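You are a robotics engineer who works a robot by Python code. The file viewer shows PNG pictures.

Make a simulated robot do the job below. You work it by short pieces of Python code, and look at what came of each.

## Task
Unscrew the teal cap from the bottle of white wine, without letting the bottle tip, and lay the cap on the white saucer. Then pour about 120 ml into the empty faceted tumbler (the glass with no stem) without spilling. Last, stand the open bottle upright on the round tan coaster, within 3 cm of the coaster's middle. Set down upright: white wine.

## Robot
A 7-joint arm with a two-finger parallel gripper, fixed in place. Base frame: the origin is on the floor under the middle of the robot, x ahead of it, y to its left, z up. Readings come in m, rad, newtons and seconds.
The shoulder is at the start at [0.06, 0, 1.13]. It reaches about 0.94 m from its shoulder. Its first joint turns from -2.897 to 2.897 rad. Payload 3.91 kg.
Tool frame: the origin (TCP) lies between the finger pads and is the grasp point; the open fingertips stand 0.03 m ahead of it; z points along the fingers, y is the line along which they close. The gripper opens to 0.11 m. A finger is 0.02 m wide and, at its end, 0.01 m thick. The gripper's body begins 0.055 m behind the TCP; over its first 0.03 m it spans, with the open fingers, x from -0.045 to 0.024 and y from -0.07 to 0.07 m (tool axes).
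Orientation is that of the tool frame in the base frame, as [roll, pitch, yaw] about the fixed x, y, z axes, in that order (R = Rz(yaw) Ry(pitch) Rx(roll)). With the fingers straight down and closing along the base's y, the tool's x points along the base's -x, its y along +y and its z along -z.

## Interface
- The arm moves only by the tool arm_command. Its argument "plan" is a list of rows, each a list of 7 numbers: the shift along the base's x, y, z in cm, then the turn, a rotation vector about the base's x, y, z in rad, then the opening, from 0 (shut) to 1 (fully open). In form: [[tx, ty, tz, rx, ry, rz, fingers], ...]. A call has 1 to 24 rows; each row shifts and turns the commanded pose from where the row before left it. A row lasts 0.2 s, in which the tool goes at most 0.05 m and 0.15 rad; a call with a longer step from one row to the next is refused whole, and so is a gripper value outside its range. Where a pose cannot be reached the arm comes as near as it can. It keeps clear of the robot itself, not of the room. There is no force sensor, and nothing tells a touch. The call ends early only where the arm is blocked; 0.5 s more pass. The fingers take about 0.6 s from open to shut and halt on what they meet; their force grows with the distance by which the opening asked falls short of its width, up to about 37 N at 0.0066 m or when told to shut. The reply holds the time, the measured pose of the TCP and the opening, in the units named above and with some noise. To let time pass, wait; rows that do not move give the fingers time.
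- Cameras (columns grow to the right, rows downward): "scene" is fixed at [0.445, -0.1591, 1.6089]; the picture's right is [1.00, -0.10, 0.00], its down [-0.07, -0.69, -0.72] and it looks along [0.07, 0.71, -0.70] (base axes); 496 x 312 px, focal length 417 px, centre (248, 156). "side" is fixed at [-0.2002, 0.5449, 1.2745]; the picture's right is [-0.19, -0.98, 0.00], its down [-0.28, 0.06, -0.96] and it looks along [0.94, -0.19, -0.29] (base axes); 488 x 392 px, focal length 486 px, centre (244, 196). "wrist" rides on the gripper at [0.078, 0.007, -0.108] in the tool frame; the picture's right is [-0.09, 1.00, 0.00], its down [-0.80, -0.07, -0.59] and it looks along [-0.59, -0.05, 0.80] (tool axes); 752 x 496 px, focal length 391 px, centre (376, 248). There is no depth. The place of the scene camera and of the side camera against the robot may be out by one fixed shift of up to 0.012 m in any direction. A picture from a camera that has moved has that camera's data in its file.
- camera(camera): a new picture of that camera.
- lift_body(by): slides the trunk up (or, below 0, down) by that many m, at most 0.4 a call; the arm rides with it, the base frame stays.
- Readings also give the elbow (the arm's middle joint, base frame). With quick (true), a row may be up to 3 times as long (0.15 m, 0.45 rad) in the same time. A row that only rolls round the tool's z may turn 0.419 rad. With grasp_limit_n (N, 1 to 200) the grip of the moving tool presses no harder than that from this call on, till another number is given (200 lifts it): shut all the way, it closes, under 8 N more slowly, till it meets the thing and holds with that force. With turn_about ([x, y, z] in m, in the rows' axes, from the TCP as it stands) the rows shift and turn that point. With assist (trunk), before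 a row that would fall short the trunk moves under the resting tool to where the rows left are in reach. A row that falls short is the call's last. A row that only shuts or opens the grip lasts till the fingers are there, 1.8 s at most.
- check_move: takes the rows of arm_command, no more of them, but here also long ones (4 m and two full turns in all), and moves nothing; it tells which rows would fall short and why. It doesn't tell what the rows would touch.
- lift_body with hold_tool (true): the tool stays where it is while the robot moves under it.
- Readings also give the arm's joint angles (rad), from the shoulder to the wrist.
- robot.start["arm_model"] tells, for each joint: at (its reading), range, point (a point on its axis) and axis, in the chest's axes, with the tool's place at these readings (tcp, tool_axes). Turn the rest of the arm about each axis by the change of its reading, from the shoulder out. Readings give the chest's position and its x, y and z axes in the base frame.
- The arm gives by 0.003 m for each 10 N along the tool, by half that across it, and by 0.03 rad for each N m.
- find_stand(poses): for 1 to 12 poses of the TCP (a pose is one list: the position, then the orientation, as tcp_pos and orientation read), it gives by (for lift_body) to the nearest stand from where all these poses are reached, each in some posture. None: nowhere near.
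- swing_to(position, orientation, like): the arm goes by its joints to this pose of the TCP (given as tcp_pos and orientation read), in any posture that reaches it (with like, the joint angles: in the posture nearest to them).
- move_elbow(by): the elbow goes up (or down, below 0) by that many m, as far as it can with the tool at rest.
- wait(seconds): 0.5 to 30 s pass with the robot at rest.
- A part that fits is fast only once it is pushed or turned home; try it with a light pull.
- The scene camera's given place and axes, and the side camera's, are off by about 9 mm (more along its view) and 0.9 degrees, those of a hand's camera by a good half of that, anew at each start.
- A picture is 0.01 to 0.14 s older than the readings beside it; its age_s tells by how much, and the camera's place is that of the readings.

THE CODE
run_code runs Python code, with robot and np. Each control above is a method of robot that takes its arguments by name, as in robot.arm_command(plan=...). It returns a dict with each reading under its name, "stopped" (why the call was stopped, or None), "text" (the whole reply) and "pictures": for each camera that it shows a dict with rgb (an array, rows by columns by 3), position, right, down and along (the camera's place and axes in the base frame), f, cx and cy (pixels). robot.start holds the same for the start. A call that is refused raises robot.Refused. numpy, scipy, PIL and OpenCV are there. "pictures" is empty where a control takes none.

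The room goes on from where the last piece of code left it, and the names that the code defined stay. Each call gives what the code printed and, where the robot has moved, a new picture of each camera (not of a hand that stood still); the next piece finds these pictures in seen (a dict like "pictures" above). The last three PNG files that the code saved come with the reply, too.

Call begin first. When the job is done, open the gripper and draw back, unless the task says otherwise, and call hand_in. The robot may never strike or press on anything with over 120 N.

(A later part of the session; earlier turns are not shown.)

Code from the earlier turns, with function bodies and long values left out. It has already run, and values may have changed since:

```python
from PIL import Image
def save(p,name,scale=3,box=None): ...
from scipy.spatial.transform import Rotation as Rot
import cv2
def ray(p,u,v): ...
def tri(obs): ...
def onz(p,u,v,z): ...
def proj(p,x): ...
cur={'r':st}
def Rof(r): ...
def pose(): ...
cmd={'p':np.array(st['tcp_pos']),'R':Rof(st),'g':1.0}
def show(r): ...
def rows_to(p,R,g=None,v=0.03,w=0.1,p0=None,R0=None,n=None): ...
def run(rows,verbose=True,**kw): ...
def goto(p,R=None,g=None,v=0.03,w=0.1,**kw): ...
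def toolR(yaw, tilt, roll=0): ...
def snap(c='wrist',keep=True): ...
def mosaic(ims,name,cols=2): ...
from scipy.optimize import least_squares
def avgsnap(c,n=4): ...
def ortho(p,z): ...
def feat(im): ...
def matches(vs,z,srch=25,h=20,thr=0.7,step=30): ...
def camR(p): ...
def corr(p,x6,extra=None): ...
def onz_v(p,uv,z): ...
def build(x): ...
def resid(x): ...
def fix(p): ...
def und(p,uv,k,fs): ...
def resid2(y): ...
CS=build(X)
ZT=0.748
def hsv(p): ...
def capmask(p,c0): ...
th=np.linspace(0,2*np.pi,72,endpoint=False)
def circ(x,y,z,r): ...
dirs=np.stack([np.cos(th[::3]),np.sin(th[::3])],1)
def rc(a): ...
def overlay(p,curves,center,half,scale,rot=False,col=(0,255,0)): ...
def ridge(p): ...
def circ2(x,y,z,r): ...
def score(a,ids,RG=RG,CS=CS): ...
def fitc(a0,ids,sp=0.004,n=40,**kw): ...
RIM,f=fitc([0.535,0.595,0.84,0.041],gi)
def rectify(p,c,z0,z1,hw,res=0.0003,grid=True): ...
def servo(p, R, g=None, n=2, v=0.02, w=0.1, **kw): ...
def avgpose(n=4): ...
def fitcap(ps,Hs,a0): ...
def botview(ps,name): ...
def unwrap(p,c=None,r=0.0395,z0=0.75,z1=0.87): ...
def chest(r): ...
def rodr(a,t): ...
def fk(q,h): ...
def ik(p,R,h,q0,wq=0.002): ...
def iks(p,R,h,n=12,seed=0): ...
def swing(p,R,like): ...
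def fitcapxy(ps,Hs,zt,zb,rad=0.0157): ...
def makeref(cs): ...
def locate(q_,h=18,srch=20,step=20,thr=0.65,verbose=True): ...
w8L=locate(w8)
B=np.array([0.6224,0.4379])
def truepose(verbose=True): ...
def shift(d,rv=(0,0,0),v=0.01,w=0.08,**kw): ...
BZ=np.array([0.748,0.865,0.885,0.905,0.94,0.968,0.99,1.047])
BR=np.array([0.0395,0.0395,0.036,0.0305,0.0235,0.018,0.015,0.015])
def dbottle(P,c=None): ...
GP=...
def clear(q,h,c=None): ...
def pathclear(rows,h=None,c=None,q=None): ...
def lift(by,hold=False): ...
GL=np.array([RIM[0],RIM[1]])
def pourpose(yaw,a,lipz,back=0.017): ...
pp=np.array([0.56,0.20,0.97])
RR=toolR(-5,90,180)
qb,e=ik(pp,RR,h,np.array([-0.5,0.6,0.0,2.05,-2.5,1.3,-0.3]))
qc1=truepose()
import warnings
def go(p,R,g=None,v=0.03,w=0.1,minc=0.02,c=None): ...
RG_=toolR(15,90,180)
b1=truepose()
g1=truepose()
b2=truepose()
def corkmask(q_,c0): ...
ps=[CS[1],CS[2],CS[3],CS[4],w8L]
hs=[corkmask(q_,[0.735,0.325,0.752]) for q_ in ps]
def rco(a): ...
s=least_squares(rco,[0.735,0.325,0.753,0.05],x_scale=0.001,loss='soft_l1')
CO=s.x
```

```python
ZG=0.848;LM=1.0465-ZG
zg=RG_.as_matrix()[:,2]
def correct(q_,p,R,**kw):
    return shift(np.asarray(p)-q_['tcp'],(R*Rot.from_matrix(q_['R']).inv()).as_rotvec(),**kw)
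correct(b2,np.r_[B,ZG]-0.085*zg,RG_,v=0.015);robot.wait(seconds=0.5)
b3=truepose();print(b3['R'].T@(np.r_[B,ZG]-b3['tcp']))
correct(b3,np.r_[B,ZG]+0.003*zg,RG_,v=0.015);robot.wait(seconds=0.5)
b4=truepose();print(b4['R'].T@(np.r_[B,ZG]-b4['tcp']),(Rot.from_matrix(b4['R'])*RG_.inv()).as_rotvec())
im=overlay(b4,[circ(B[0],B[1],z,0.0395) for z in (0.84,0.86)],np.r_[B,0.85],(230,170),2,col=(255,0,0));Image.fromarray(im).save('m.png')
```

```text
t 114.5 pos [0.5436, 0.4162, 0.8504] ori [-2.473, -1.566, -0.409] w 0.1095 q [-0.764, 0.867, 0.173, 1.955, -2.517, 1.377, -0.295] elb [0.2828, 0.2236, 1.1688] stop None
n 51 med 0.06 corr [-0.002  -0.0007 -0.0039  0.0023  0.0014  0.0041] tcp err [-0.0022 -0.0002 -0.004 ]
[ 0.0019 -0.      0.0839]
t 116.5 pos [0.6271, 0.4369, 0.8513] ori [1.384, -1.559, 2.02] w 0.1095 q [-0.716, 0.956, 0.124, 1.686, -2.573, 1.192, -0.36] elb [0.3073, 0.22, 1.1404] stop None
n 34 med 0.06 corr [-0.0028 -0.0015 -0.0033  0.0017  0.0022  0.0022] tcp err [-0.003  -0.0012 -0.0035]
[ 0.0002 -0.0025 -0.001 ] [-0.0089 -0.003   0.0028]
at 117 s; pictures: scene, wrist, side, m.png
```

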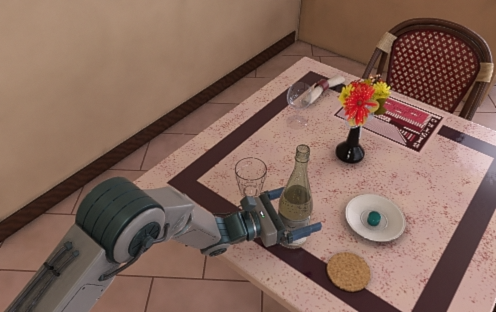

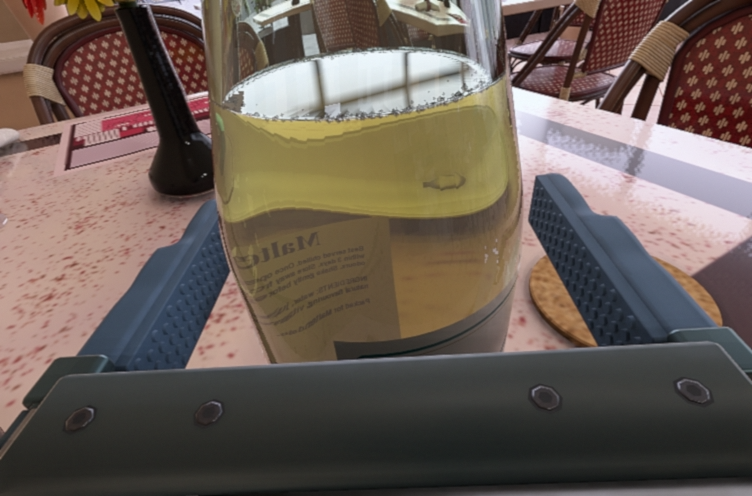

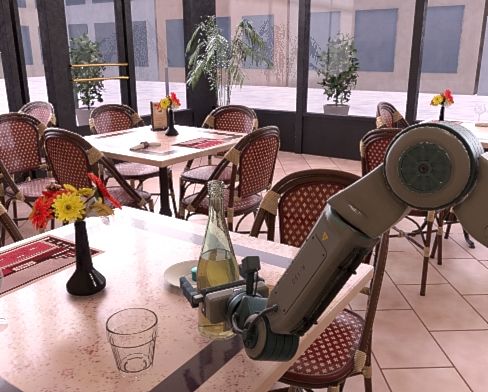

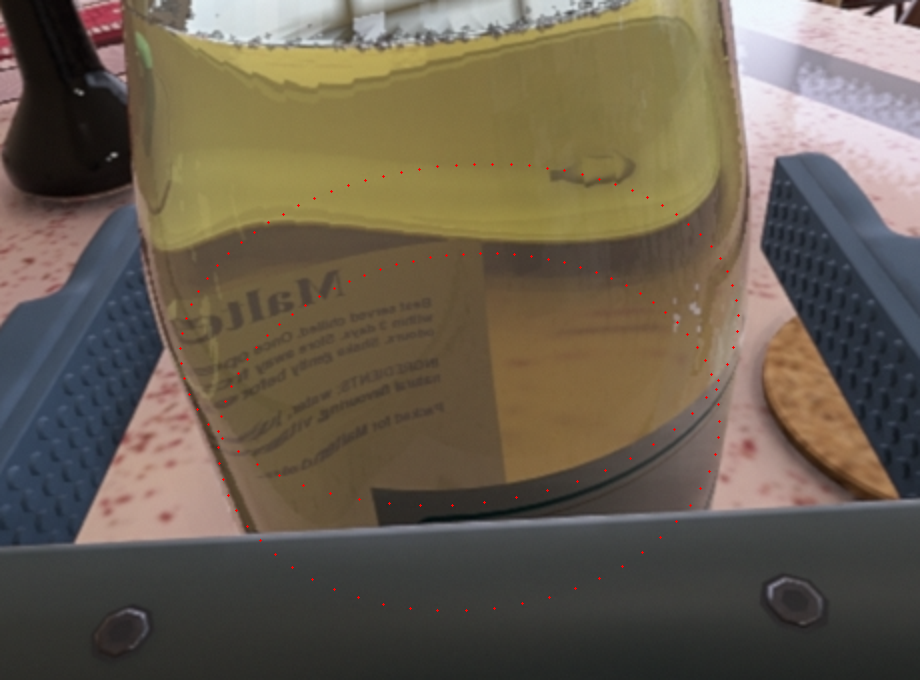

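```python
correct(b4,np.r_[B,ZG]+0.002*zg,RG_);robot.wait(seconds=0.5)
b5=truepose();print(b5['R'].T@(np.r_[B,ZG]-b5['tcp']),(Rot.from_matrix(b5['R'])*RG_.inv()).as_rotvec())
run([[0,0,0,0,0,0,0.82]])
run([[0,0,0,0,0,0,0.0]],grasp_limit_n=8)
r=run([[0,0,0,0,0,0,0.0]]*2,grasp_limit_n=200);print(*chest(r))
b6=truepose();sG=fix(snap('side',False));cG=fix(snap('scene',False))
BASE=b6['R'].T@(np.r_[B,ZT]-b6['tcp']);BAX=b6['R'].T@np.array([0,0,1.]);print(BASE,BAX)
cmd_grasp=(cmd['p'].copy(),cmd['R']);meas_grasp=pose()
r=run([[0,0,0.3,0,0,0,0]]*4+[[0,0,0.7,0,0,0,0]]*4);print(*chest(r));robot.wait(seconds=1)
b7=truepose();print(b7['tcp']+b7['R']@BASE,b7['R']@BAX)
mosaic([b6['rgb'],b7['rgb']],'m.png')
```

```text
t 117.7 pos [0.627, 0.4403, 0.8521] ori [0.225, -1.565, -3.115] w 0.1095 q [-0.721, 0.96, 0.127, 1.677, -2.557, 1.197, -0.361] elb [0.3087, 0.2203, 1.139] stop None
n 34 med 0.05 corr [-0.0028 -0.0012 -0.003   0.002  -0.      0.0003] tcp err [-0.0028 -0.001  -0.0029]
[-0.0012  0.0009 -0.0021] [ 0.0022 -0.0058 -0.0099]
t 119.5 pos [0.6261, 0.4411, 0.8523] ori [0.428, -1.565, 2.964] w 0.0916 q [-0.723, 0.96, 0.126, 1.676, -2.557, 1.196, -0.363] elb [0.3079, 0.2192, 1.1378] stop None
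t 120.9 pos [0.6271, 0.4397, 0.8528] ori [0.595, -1.567, 2.797] w 0.0786 q [-0.721, 0.96, 0.126, 1.677, -2.555, 1.194, -0.363] elb [0.307, 0.2239, 1.137] stop None
t 121.6 pos [0.6272, 0.4398, 0.8528] ori [0.669, -1.566, 2.722] w 0.0784 q [-0.721, 0.96, 0.126, 1.676, -2.555, 1.194, -0.365] elb [0.3104, 0.223, 1.1396] stop None
chest [-0.0001, -0.001, 0.9512] tilt [ 0.     -0.0001]
n 33 med 0.03 corr [-0.0019 -0.0004 -0.0023  0.0036 -0.0002  0.0028] tcp err [-0.002   0.0001 -0.0022]
[-0.1026  0.0013 -0.0037] [ 1.     -0.0004  0.0049]
t 124.4 pos [0.6265, 0.4406, 0.892] ori [0.628, -1.566, 2.764] w 0.0784 q [-0.723, 0.871, 0.127, 1.703, -2.529, 1.145, -0.401] elb [0.2917, 0.2126, 1.1676] stop None
chest [0.0014, 0.0005, 0.9501] tilt [0.0009 0.0008]
n 28 med 0.06 corr [-0.0019 -0.0012 -0.0014  0.0018  0.0016  0.0044] tcp err [-0.0021 -0.0007 -0.0015]
[0.6214 0.4377 0.7879] [0.0017 0.0016 1.    ]
at 125 s; pictures: scene, wrist, side, m.png
```

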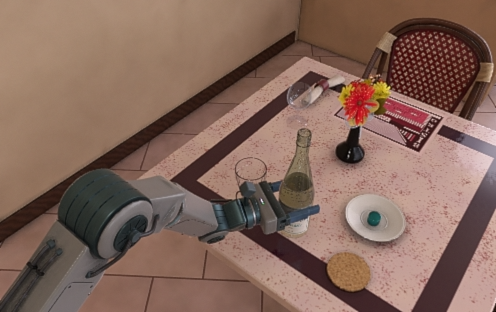

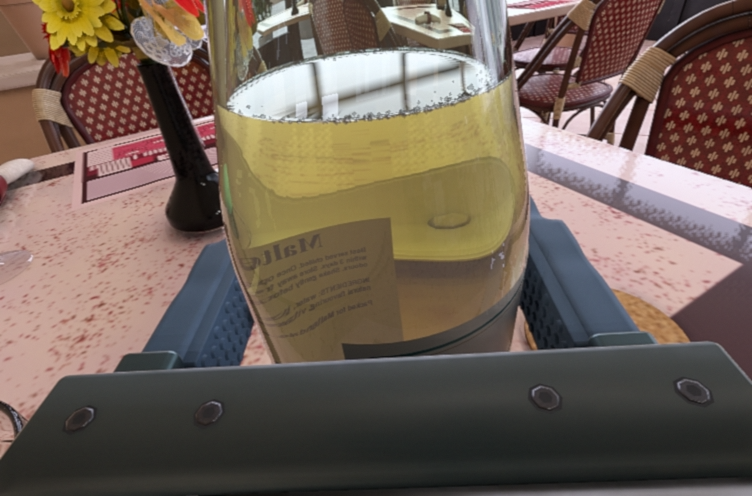

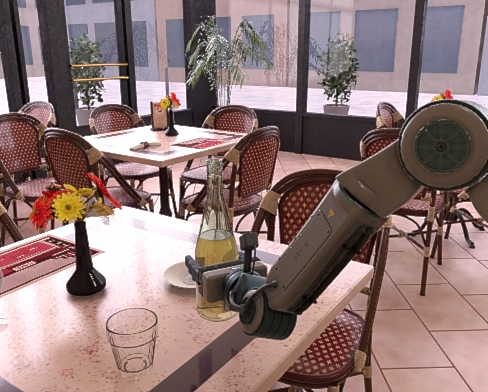

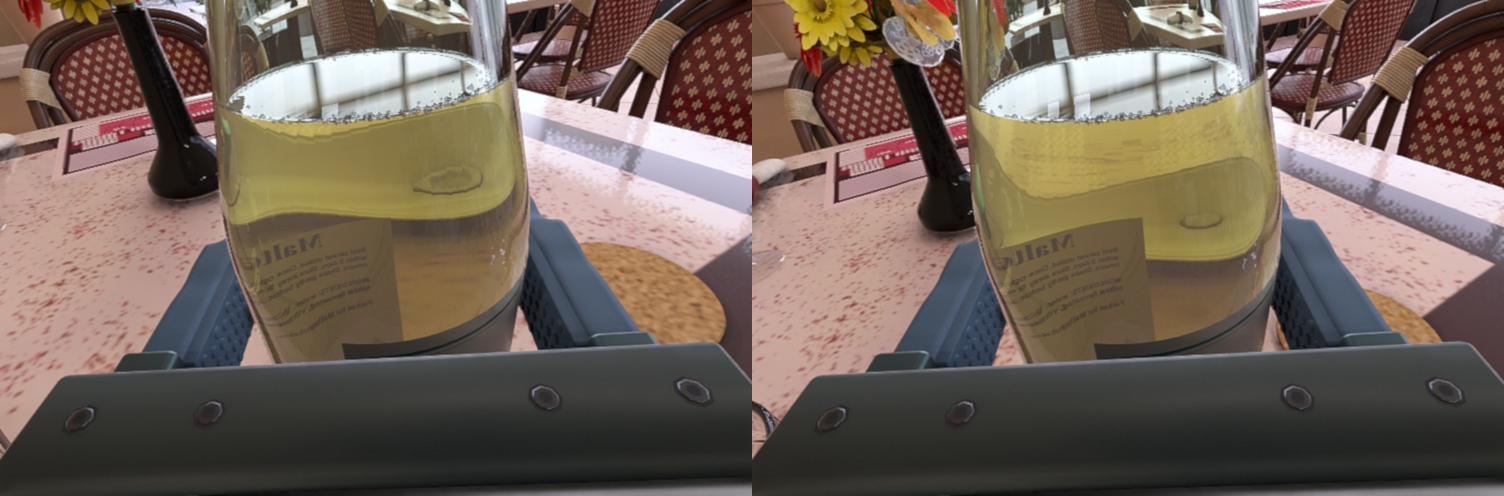

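```python
PZ=np.array([0.757,0.862,0.872,0.88,0.89,0.9,0.905,0.92,0.94,0.96,0.98,0.99,1.0465]);PR=np.array([0.0393,0.0393,0.0390,0.0379,0.0355,0.0322,0.0307,0.0268,0.0222,0.0178,0.0143,0.0133,0.0133])
ss=np.linspace(0.757,1.0465,600);ds=ss[1]-ss[0]
def rin(wall): return np.interp(ss,PZ,PR)-wall
def vup(z,wall=0.003): return (np.pi*rin(wall)**2*np.clip((z-ss)/ds+0.5,0,1)).sum()*ds*1e6
def vtilt(a,wall=0.003,head=0.0):
    r=rin(wall);a=np.radians(a)
    lev=1.0465*np.cos(a)-r[-1]*np.sin(a)+head
    u=np.clip((lev-ss*np.cos(a))/np.sin(a)/r,-1,1)
    return (r**2*(np.pi/2+np.arcsin(u)+u*np.sqrt(1-u*u))).sum()*ds*1e6
from scipy.optimize import brentq
for wall in (0.002,0.003,0.004):
    V0=vup(0.9055,wall)
    print(wall,'V0',round(V0),'cap',round(vup(1.0465,wall)),'start',round(brentq(lambda a:vtilt(a,wall)-V0,40,100),1),'120 out',round(brentq(lambda a:vtilt(a,wall)-V0+120,40,100),1),'head4',round(brentq(lambda a:vtilt(a,wall,0.004)-V0+120,40,100),1),'level after',round(brentq(lambda z:vup(z,wall)-V0+120,0.8,0.95),4))
print([(a,round(vup(0.9055)-vtilt(a))) for a in range(72,88)])
MOUTH=BASE+BAX*(1.0465-ZT)
DIRP=np.array([np.cos(np.radians(105)),np.sin(np.radians(105)),0]);ZAX=np.array([np.cos(np.radians(15)),np.sin(np.radians(15)),0])
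R_up=Rot.align_vectors([[0,0,1],ZAX],[BAX,[0,0,1]],weights=[100,1])[0]
def ppose(a,lipz,back):
    R=Rot.from_rotvec(-np.radians(a)*ZAX)*R_up
    dn=np.cos(np.radians(a))*DIRP-np.sin(np.radians(a))*np.array([0,0,1.])
    return np.r_[GL,lipz]-back*DIRP-0.0105*dn-R.apply(MOUTH),R
def botclear(p,R):
    zz=np.linspace(0.748,1.0465,40);rr=np.interp(zz,BZ,BR);M=R.as_matrix();ax=M@BAX;e1=np.cross(ax,ZAX);e1/=np.linalg.norm(e1);e2=np.cross(ax,e1)
    P=(p+M@BASE)+(zz-ZT)[:,None,None]*ax+rr[:,None,None]*(np.cos(th)[None,:,None]*e1+np.sin(th)[None,:,None]*e2);P=P.reshape(-1,3)
    dg=np.hypot(np.maximum(np.linalg.norm(P[:,:2]-GL,axis=1)-0.043,0),np.maximum(P[:,2]-0.839,0)).min()
    G=p+GP@M.T
    return dict(table=round(P[:,2].min()-ZT,3),glass=round(dg,3),grip=round(G[:,2].min()-ZT,3))
for a,lz,bk in [(0,1.09,0.17),(20,1.065,0.11),(40,1.015,0.06),(55,0.965,0.03),(65,0.925,0.02),(72,0.897,0.017),(76,0.885,0.017),(80,0.876,0.017),(84,0.87,0.017)]:
    p_,R_=ppose(a,lz,bk);print(a,p_,botclear(p_,R_))
```

```text
0.002 V0 621 cap 746 start 80.7 120 out 83.6 head4 84.9 level after 0.8715
0.003 V0 588 cap 699 start 81.0 120 out 84.1 head4 85.4 level after 0.8698
0.004 V0 555 cap 653 start 81.4 120 out 84.6 head4 85.9 level after 0.868
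[(72, -100), (73, -99), (74, -99), (75, -97), (76, -91), (77, -82), (78, -70), (79, -53), (80, -30), (81, -2), (82, 34), (83, 73), (84, 116), (85, 160), (86, 205), (87, 250)]
0 [0.5857 0.4219 0.8941] {'table': np.float64(0.043), 'glass': np.float64(0.098), 'grip': np.float64(0.1)}
20 [0.5874 0.4157 0.8841] {'table': np.float64(0.027), 'glass': np.float64(0.111), 'grip': np.float64(0.068)}
40 [0.5893 0.4086 0.8709] {'table': np.float64(0.02), 'glass': np.float64(0.107), 'grip': np.float64(0.04)}
55 [0.59   0.406  0.8602] {'table': np.float64(0.022), 'glass': np.float64(0.086), 'grip': np.float64(0.025)}
65 [0.5915 0.4005 0.8506] {'table': np.float64(0.025), 'glass': np.float64(0.063), 'grip': np.float64(0.015)}
72 [0.5927 0.3959 0.8453] {'table': np.float64(0.029), 'glass': np.float64(0.043), 'grip': np.float64(0.012)}
76 [0.5935 0.3929 0.8466] {'table': np.float64(0.037), 'glass': np.float64(0.034), 'grip': np.float64(0.015)}
80 [0.5941 0.3907 0.8511] {'table': np.float64(0.048), 'glass': np.float64(0.027), 'grip': np.float64(0.021)}
84 [0.5944 0.3895 0.8587] {'table': np.float64(0.062), 'glass': np.float64(0.024), 'grip': np.float64(0.031)}
at 125 s; pictures: none, as the robot has not moved
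```

```python
def ppose2(a,back=0.011):
    # TCP sinks from 0.895 to 0.863; the lip comes in over the glass as the tilt grows
    R=Rot.from_rotvec(-np.radians(a)*ZAX)*R_up
    pe,_=ppose(max(a,70),0.88,back)
    p=pe.copy();p[2]=np.interp(a,[0,40,70],[0.895,0.885,0.864])
    return p,R
def lip_of(p,R):
    ax=R.apply(BAX);dn=np.array([0,0,-1.])+ax*ax[2];dn/=np.linalg.norm(dn)
    return p+R.apply(MOUTH)+0.0105*dn,np.degrees(np.arccos(ax[2]))
OFF={'p':cmd['p']-b7['tcp'],'R':cmd['R']*Rot.from_matrix(b7['R']).inv(),'a':0.0};print(OFF['p'],OFF['R'].as_rotvec())
def tiltrows(angles,back=0.011):
    p0,R0=cmd['p'],cmd['R'];rows=[]
    for a in angles:
        p,R=ppose2(a,back);p=p+OFF['p'];R=OFF['R']*R
        rows+=rows_to(p,R,p0=p0,R0=R0,n=1);p0,R0=p,R
    return rows
def ease(a0,a1,n): 
    t=np.arange(1,n+1)/n;return a0+(a1-a0)*(0.5-0.5*np.cos(np.pi*t))
for a in (0,20,40,55,68,76,81,85): 
    p_,R_=ppose2(a);print(a,p_,lip_of(p_,R_)[0],botclear(p_,R_))
p_,R_=ppose2(0);goto(p_+OFF['p'],OFF['R']*R_,v=0.008)
rows=tiltrows(ease(0,68,24));print(pathclear(rows,c=np.array([5,5.])),robot.check_move(plan=rows)['text'])
```

```text
[0.002  0.     0.0021] [ 0.0009 -0.0016 -0.0006]
0 [0.5907 0.4036 0.895 ] [0.598  0.4043 1.0909] {'table': np.float64(0.044), 'glass': np.float64(0.117), 'grip': np.float64(0.101)}
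20 [0.5907 0.4036 0.89  ] [0.568  0.4759 1.0709] {'table': np.float64(0.032), 'glass': np.float64(0.125), 'grip': np.float64(0.074)}
40 [0.5907 0.4036 0.885 ] [0.5531 0.5312 1.0291] {'table': np.float64(0.034), 'glass': np.float64(0.118), 'grip': np.float64(0.054)}
55 [0.5907 0.4036 0.8745] [0.5447 0.5629 0.9793] {'table': np.float64(0.036), 'glass': np.float64(0.097), 'grip': np.float64(0.039)}
68 [0.5907 0.4036 0.8654] [0.5397 0.5815 0.9302] {'table': np.float64(0.043), 'glass': np.float64(0.068), 'grip': np.float64(0.031)}
76 [0.592  0.3987 0.864 ] [0.5391 0.5836 0.9024] {'table': np.float64(0.054), 'glass': np.float64(0.049), 'grip': np.float64(0.032)}
81 [0.5926 0.3962 0.864 ] [0.5391 0.5836 0.8855] {'table': np.float64(0.062), 'glass': np.float64(0.036), 'grip': np.float64(0.035)}
85 [0.5929 0.3952 0.864 ] [0.5391 0.5836 0.8719] {'table': np.float64(0.069), 'glass': np.float64(0.026), 'grip': np.float64(0.037)}
t 127.1 pos [0.593, 0.4046, 0.8963] ori [0.852, -1.566, 2.552] w 0.0784 q [-0.695, 0.789, 0.148, 1.897, -2.573, 1.236, -0.335] elb [0.2867, 0.1951, 1.1897] stop None
({'upper': 6.622, 'fore': 6.45, 'wrist': 6.381, 'wrist_tab': 0.069, 'grip': 6.335, 'grip_tab': 0.033, '-err': np.float64(-0.0)}, array([-0.94,  0.86, -0.16,  1.88, -2.53,  1.17, -1.31])) every row is in reach
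at 127 s; pictures: scene, wrist, side
```

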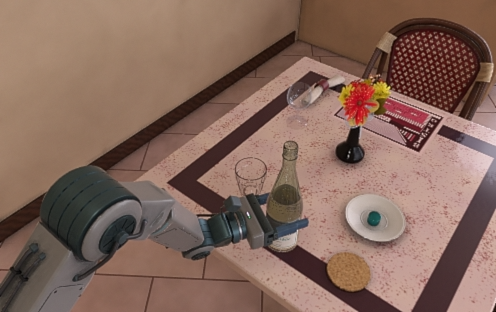

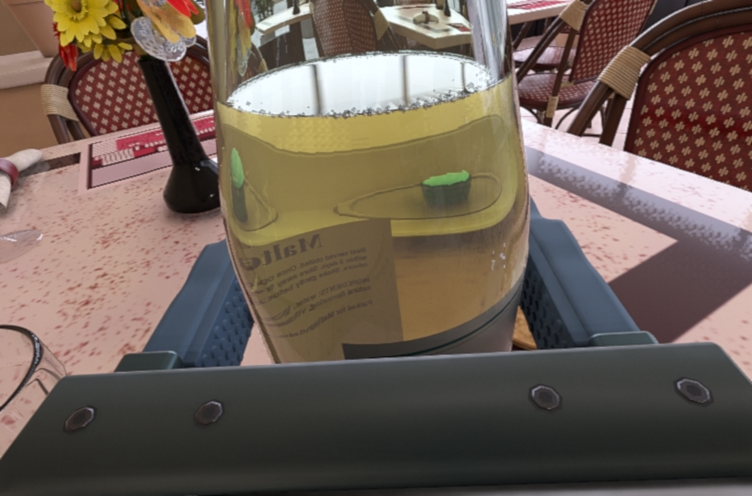

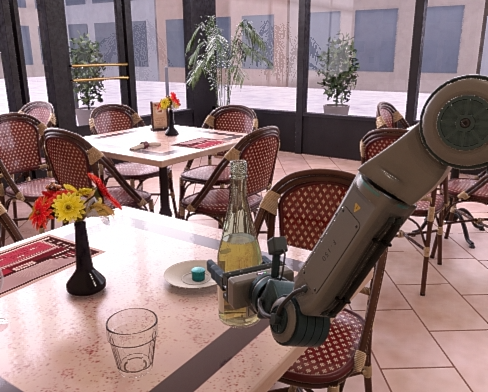

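```python
robot.wait(seconds=1.5);lv0=truepose();side0=fix(avgsnap('side',1));scene0=fix(avgsnap('scene',1))
r=run(rows);OFF['a']=68;r=robot.wait(seconds=1.0);cur['r']=r
t1=truepose();print(lip_of(t1['tcp'],Rot.from_matrix(t1['R'])),lip_of(*pose()))
def mouthcirc(p,R,s=1.0465,rad=0.0133):
    ax=R.apply(BAX);e1=np.cross(ax,ZAX);e1/=np.linalg.norm(e1);e2=np.cross(ax,e1)
    return p+R.apply(BASE)+ax*(s-ZT)+rad*(np.cos(th[::2])[:,None]*e1+np.sin(th[::2])[:,None]*e2)
s1=fix(snap('side',False));c1=fix(snap('scene',False))
Rt=Rot.from_matrix(t1['R'])
cvs=[mouthcirc(t1['tcp'],Rt),circ(*RIM)]
mosaic([overlay(s1,cvs,np.r_[GL[0],GL[1]-0.04,0.86],(85,85),5),overlay(c1,cvs,np.r_[GL[0],GL[1]-0.04,0.86],(50,50),8.5)],'m.png')
```

```text
n 42 med 0.05 corr [-0.0025 -0.0009 -0.002   0.0024  0.0007  0.0032] tcp err [-0.0027 -0.0004 -0.002 ]
t 134.0 pos [0.5933, 0.404, 0.8671] ori [1.565, -0.383, 1.84] w 0.0784 q [-0.944, 0.857, -0.175, 1.887, -2.527, 1.169, -1.306] elb [0.248, 0.2495, 1.1695] stop None
few matches 6
(array([0.5419, 0.5819, 0.9317]), np.float64(68.07947254536954)) (array([0.5419, 0.5819, 0.9317]), np.float64(68.07947254536954))
at 135 s; pictures: scene, wrist, side, m.png
```

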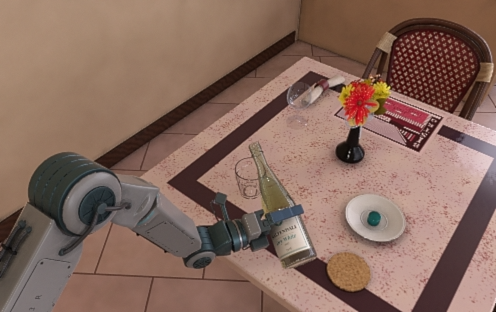

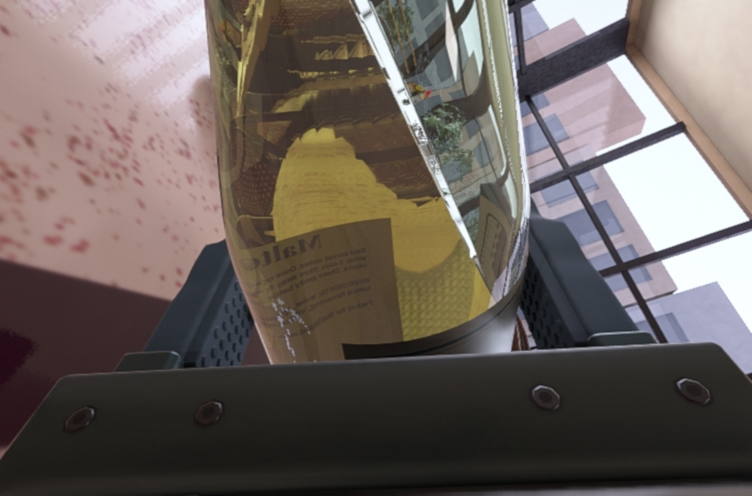

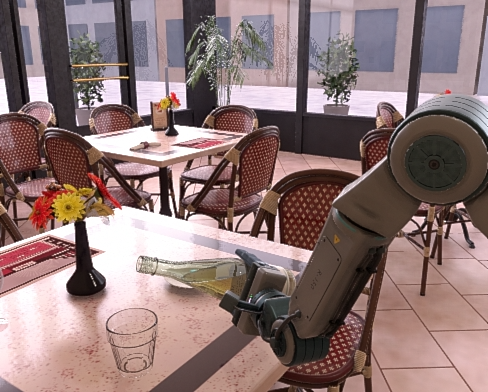

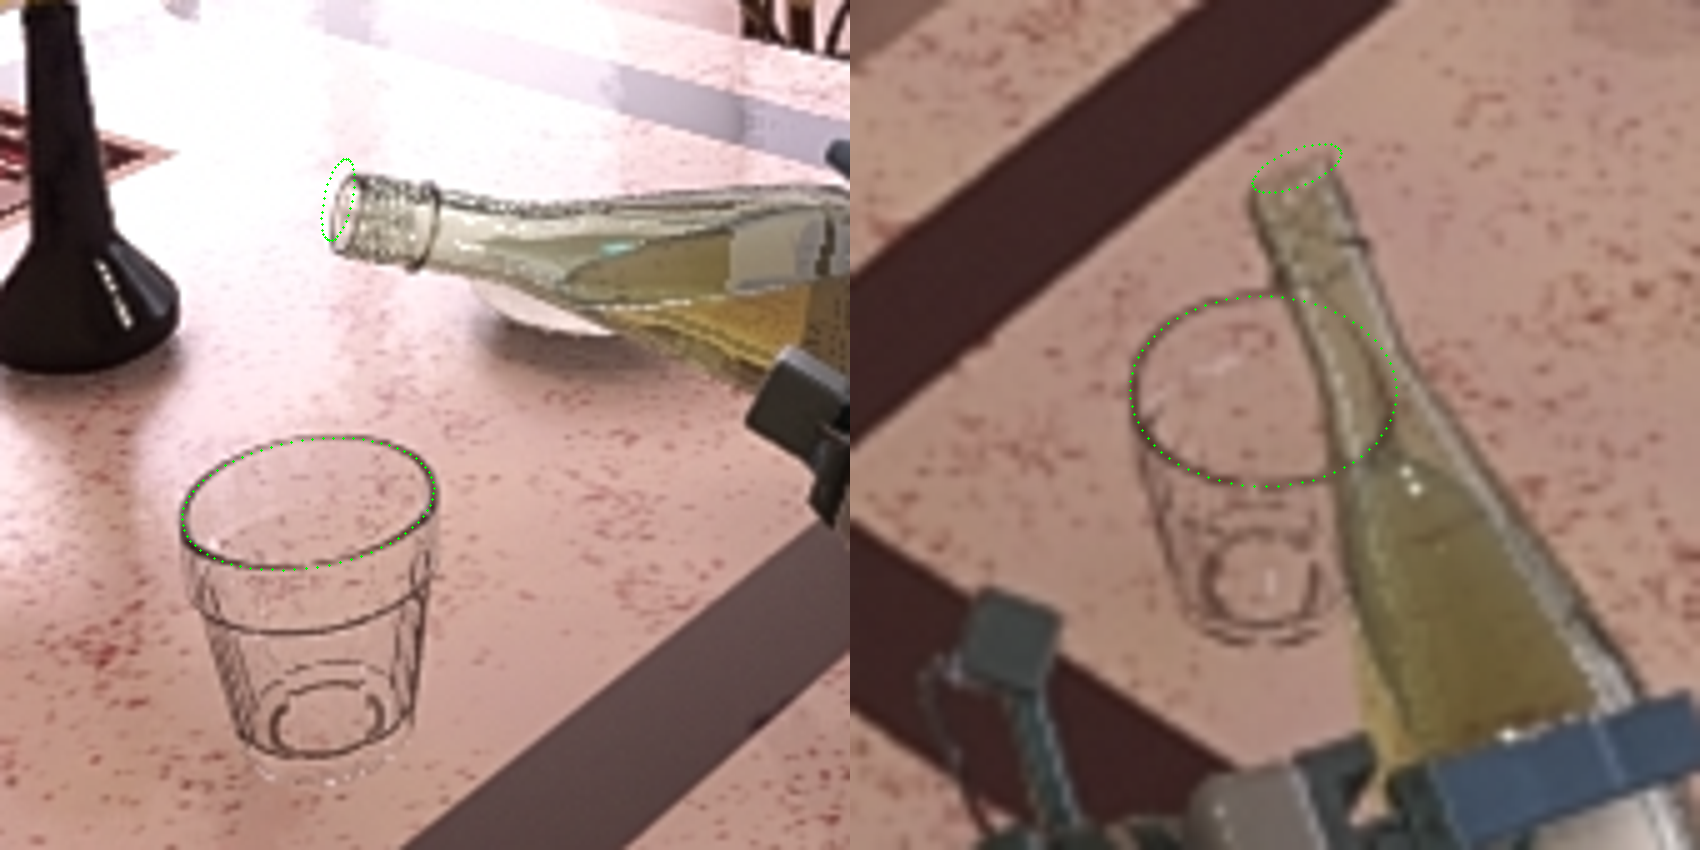

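```python
def tilt_to(a,n,lin=False):
    an=np.linspace(OFF['a'],a,n+1)[1:] if lin else ease(OFF['a'],a,n)
    r=run(tiltrows(an),verbose=False);OFF['a']=a;return r
def pv(q_,sc=4): return overlay(q_,[],np.r_[GL[0],GL[1]-0.035,0.83],(65,65),sc)
def look(sc=4):
    r=robot.camera(camera='side');q_=r['pictures']['side'];q_['cam']='side';q_=fix(q_);q_['t']=r.get('clock')
    a=lip_of(np.array(r['tcp_pos']),Rof(r));q_['a']=a[1]
    im=pv(q_,sc);cv2.putText(im,'%.1f deg t=%.1f'%(a[1],q_['t']),(5,20),0,0.6,(0,0,255),2);q_['im']=im
    return q_
L=[]
for a,n in((74,10),(76,5),(78,6)):
    tilt_to(a,n);robot.wait(seconds=1.0);L.append(look())
mosaic([q_['im'] for q_ in L],'m.png',3);print(lip_of(*pose()))
```

```text
Traceback (most recent call last):
  File "code47", line 13, in <module>
    tilt_to(a,n);robot.wait(seconds=1.0);L.append(look())
                                                  ~~~~^^
  File "code47", line 8, in look
    a=lip_of(np.array(r['tcp_pos']),Rof(r));q_['a']=a[1]
                      ~^^^^^^^^^^^
KeyError: 'tcp_pos'
at 138 s; pictures: scene, wrist, side
```

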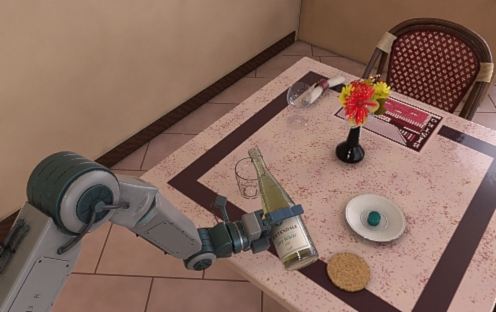

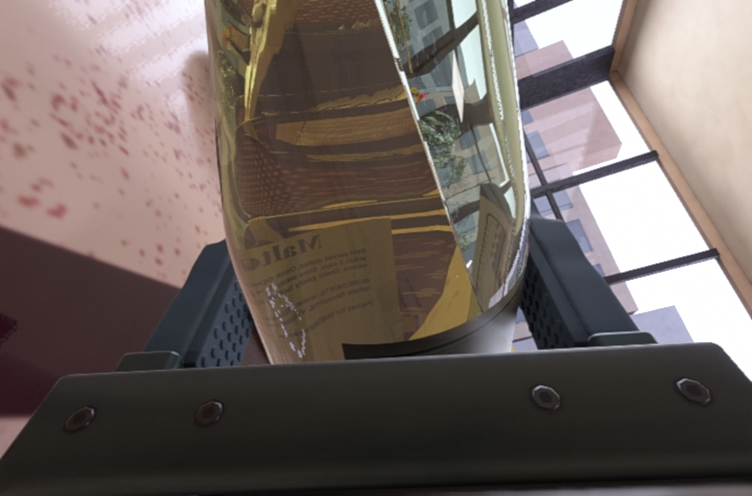

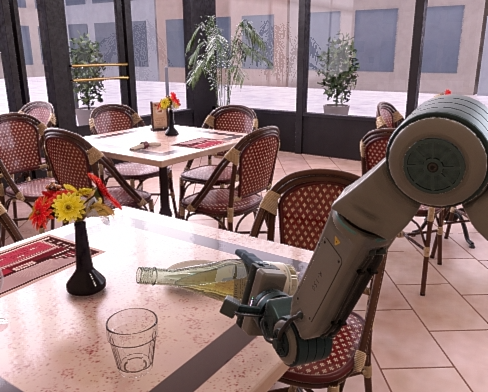

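```python
def look(sc=4):
    q_=robot.camera(camera='side')['pictures']['side'];q_['cam']='side';q_=fix(q_);q_['t']=cur['r']['clock']
    q_['a']=lip_of(*pose())[1]
    im=pv(q_,sc);cv2.putText(im,'%.1f deg (aim %.1f) t=%.1f'%(q_['a'],OFF['a'],q_['t']),(5,20),0,0.6,(0,0,255),2);q_['im']=im
    return q_
def wait(s): cur['r']=robot.wait(seconds=s);return cur['r']
L=[look()]
for a,n in((76,5),(78,6)):
    tilt_to(a,n);wait(1.0);L.append(look())
mosaic([q_['im'] for q_ in L],'m.png',3);print(lip_of(*pose()))
```

```text
(array([0.5398, 0.5841, 0.8993]), np.float64(77.8774803539293))
at 143 s; pictures: scene, wrist, side, m.png
```

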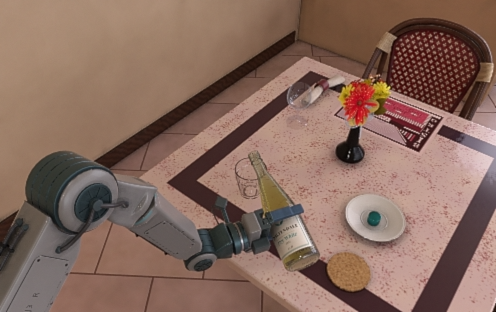

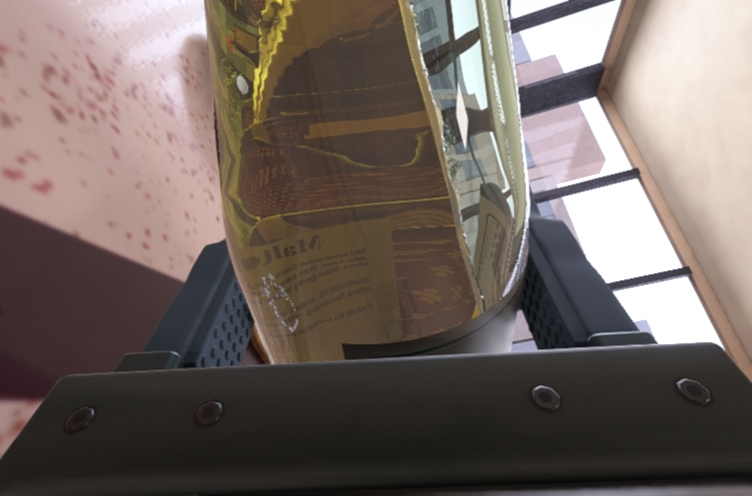

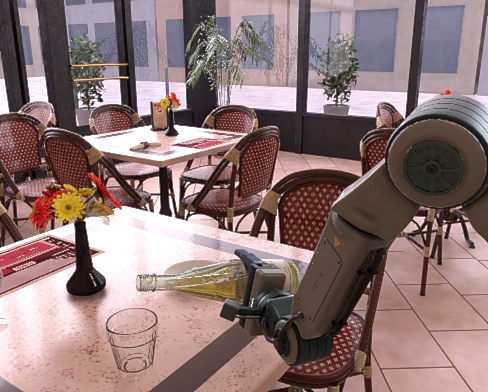

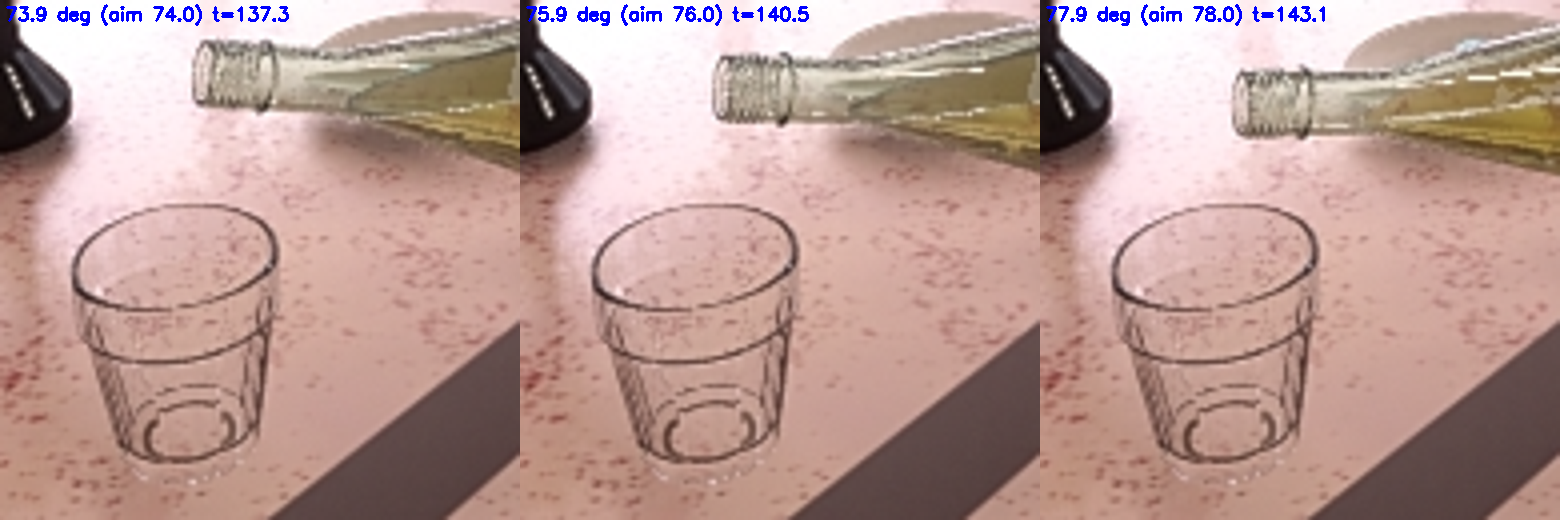

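```python
L=[]
try:
    tilt_to(80.5,6);wait(0.5);L.append(look())
    tilt_to(81.5,3);L.append(look())
    tilt_to(82.5,3);L.append(look())
    wait(0.7);L.append(look());cs=fix(snap('scene',False))
finally:
    tilt_to(79,5)
L.append(look());wait(1.5);L.append(look())
mosaic([q_['im'] for q_ in L],'m.png',3)
Image.fromarray(overlay(cs,[],np.r_[GL,0.83],(50,50),7)).save('c.png')
```

```text
at 153 s; pictures: scene, wrist, side, m.png, c.png
```

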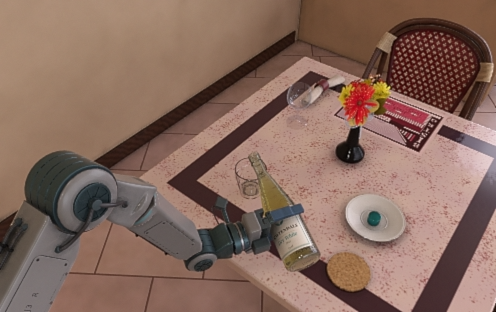

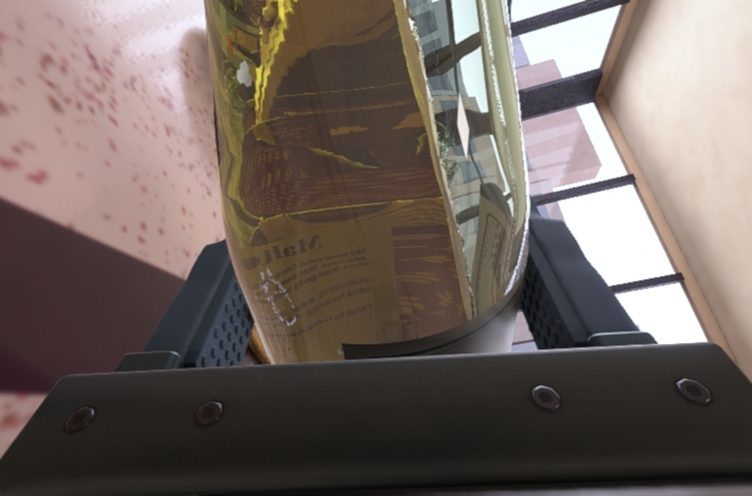

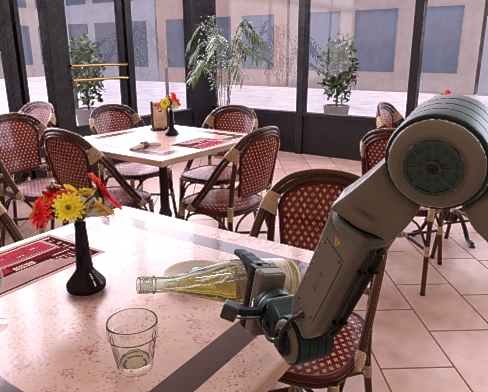

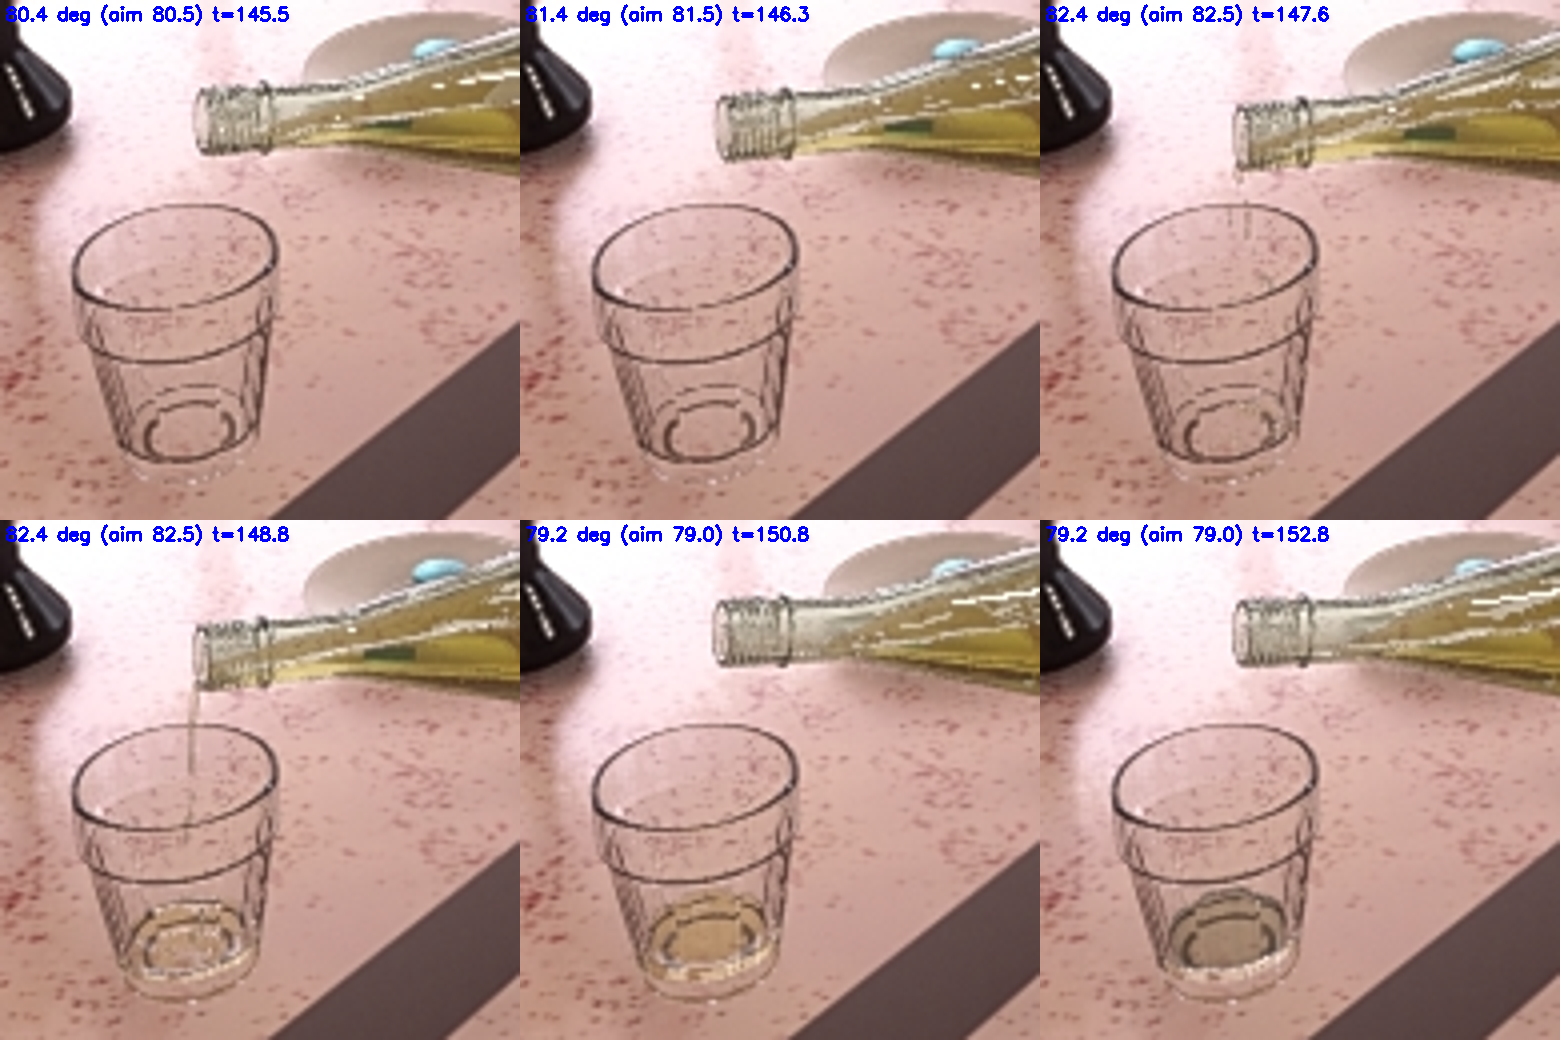

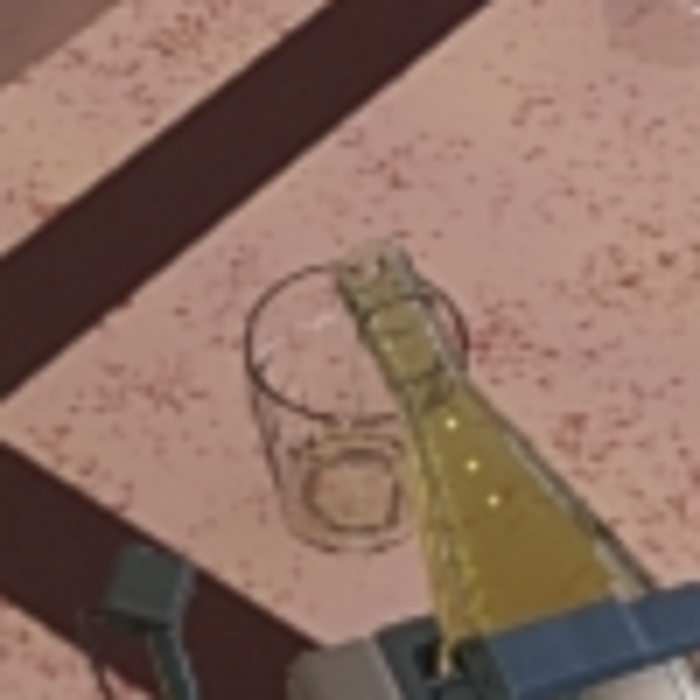

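```python
def tilt_to(a,n,lin=False,back=0.007):
    an=np.linspace(OFF['a'],a,n+1)[1:] if lin else ease(OFF['a'],a,n)
    r=run(tiltrows(an,back),verbose=False);OFF['a']=a;return r
p_,R_=ppose2(79,0.007);goto(p_+OFF['p'],OFF['R']*R_,v=0.001,verbose=False);wait(1.0)
L=[]
try:
    tilt_to(81,5)
    tilt_to(84.2,6);L.append(look())
    for i in range(3):
        wait(0.8);L.append(look())
finally:
    tilt_to(79,6)
L.append(look());wait(2);L.append(look())
mosaic([q_['im'] for q_ in L],'m.png',3)
Image.fromarray(np.hstack([rectify(L[-1],GL,0.725,0.87,0.055,res=0.0002),rectify(fix(snap('scene',False)),GL,0.725,0.87,0.055,res=0.0002)])).save('c.png')
```

```text
at 166 s; pictures: scene, wrist, side, m.png, c.png
```

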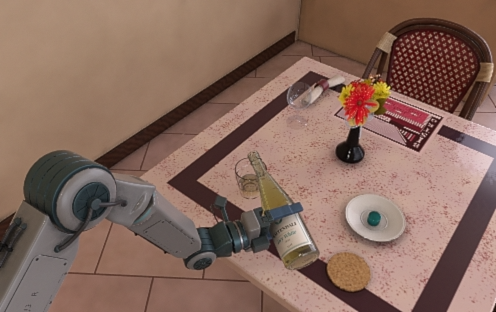

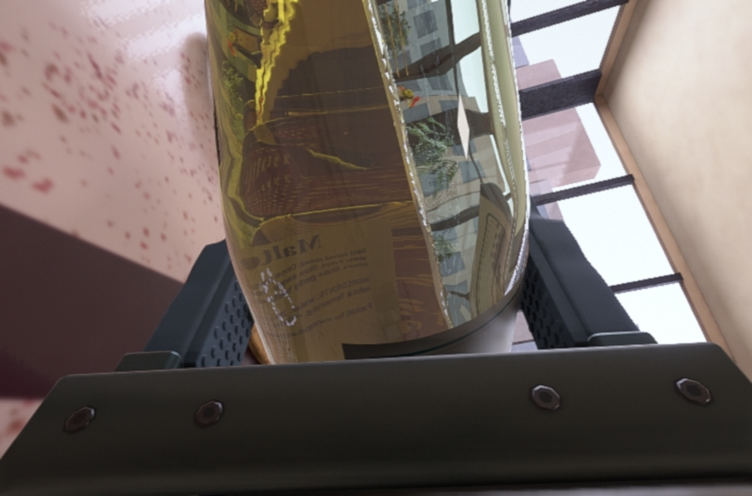

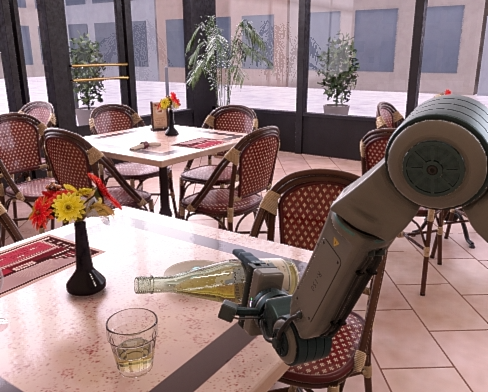

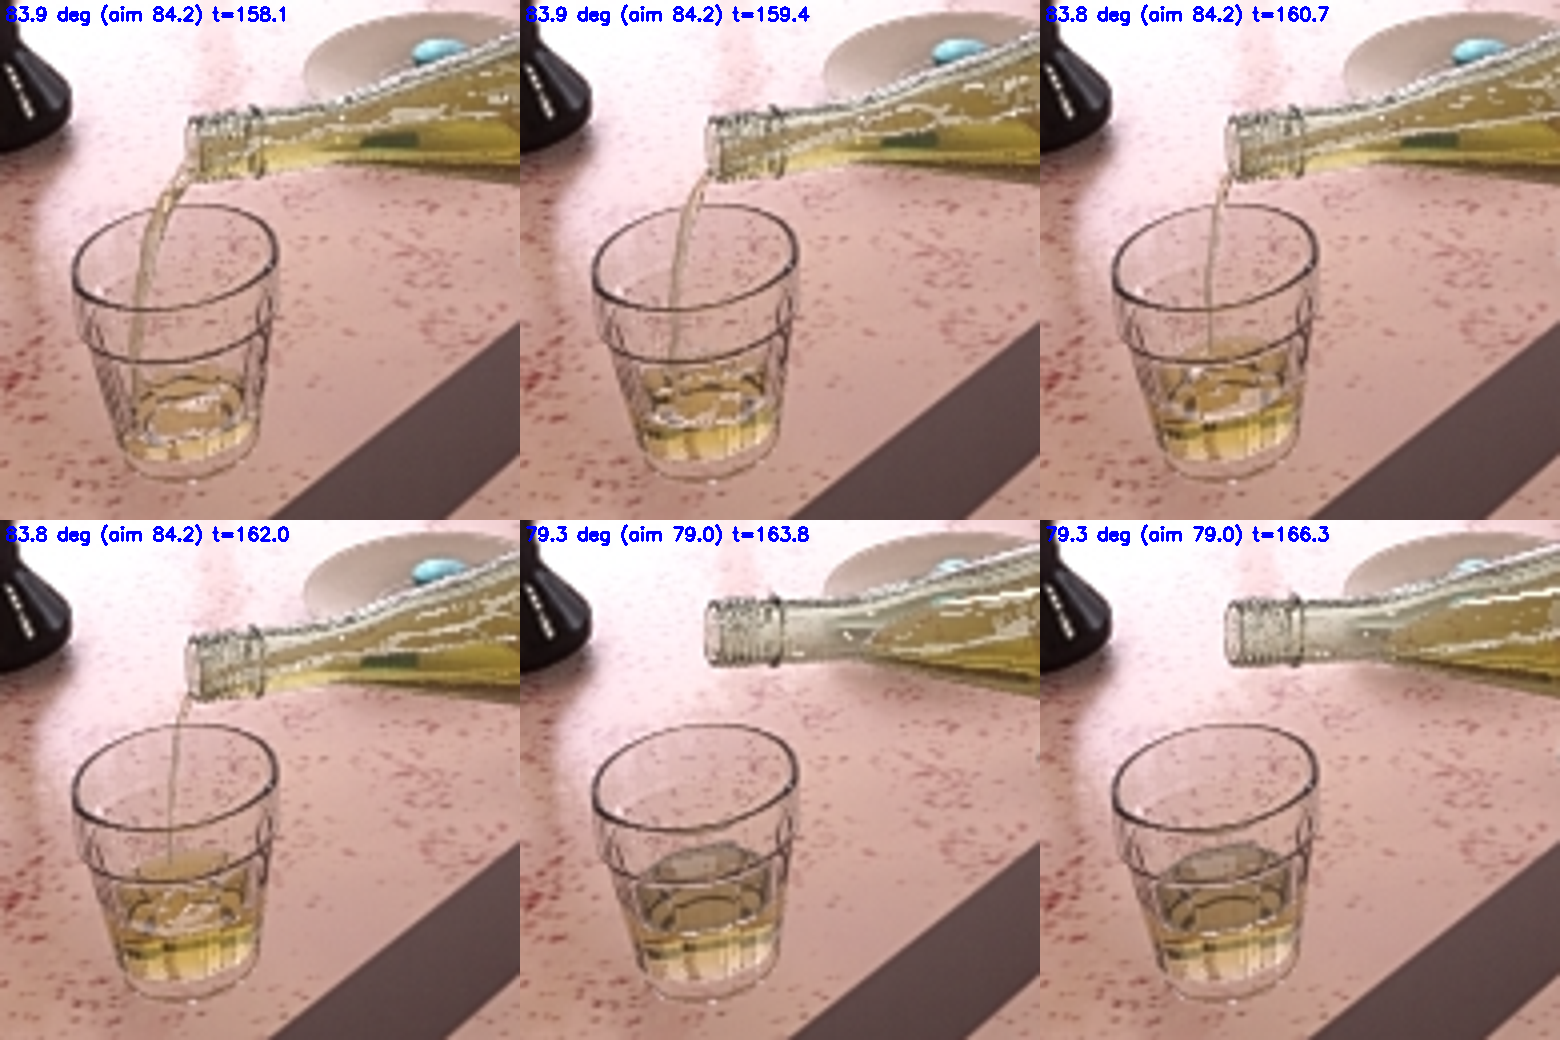

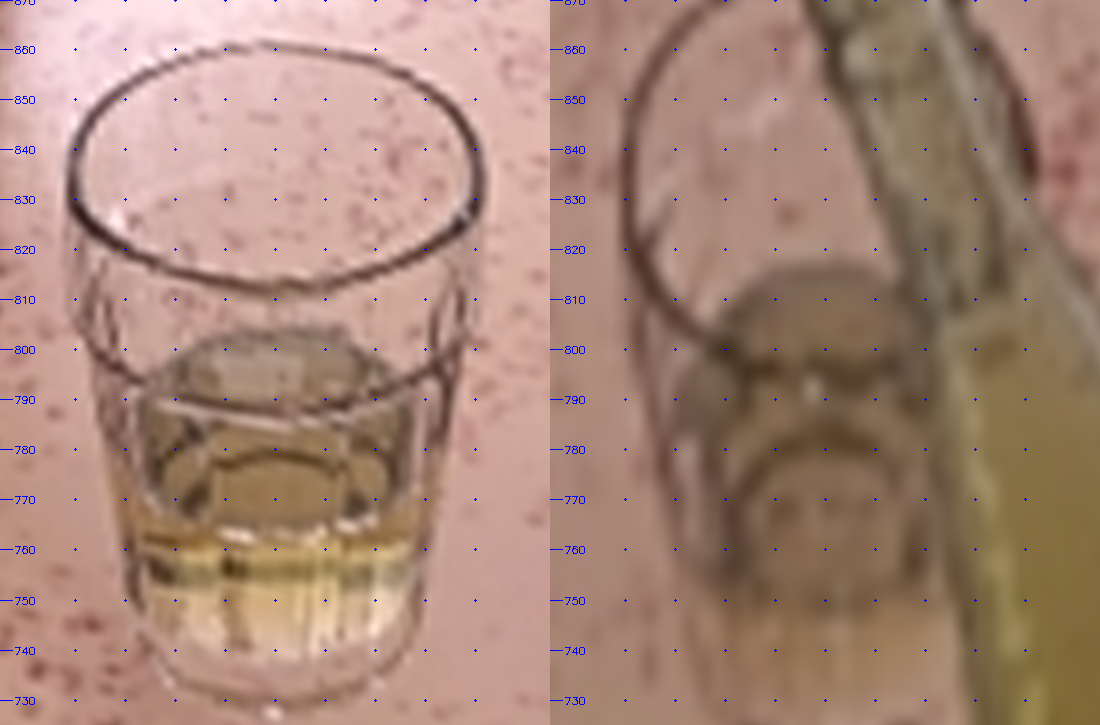

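```python
L=[]
try:
    tilt_to(82.5,7)
    tilt_to(85.15,6);L.append(look())
    for i in range(3):
        wait(0.7);L.append(look())
finally:
    tilt_to(79,7)
L.append(look());wait(2);L.append(look())
mosaic([q_['im'] for q_ in L],'m.png',3)
Image.fromarray(np.hstack([rectify(L[-1],GL,0.725,0.87,0.055,res=0.0002),rectify(fix(snap('scene',False)),GL,0.725,0.87,0.055,res=0.0002)])).save('c.png')
```

```text
at 178 s; pictures: scene, wrist, side, m.png, c.png
```

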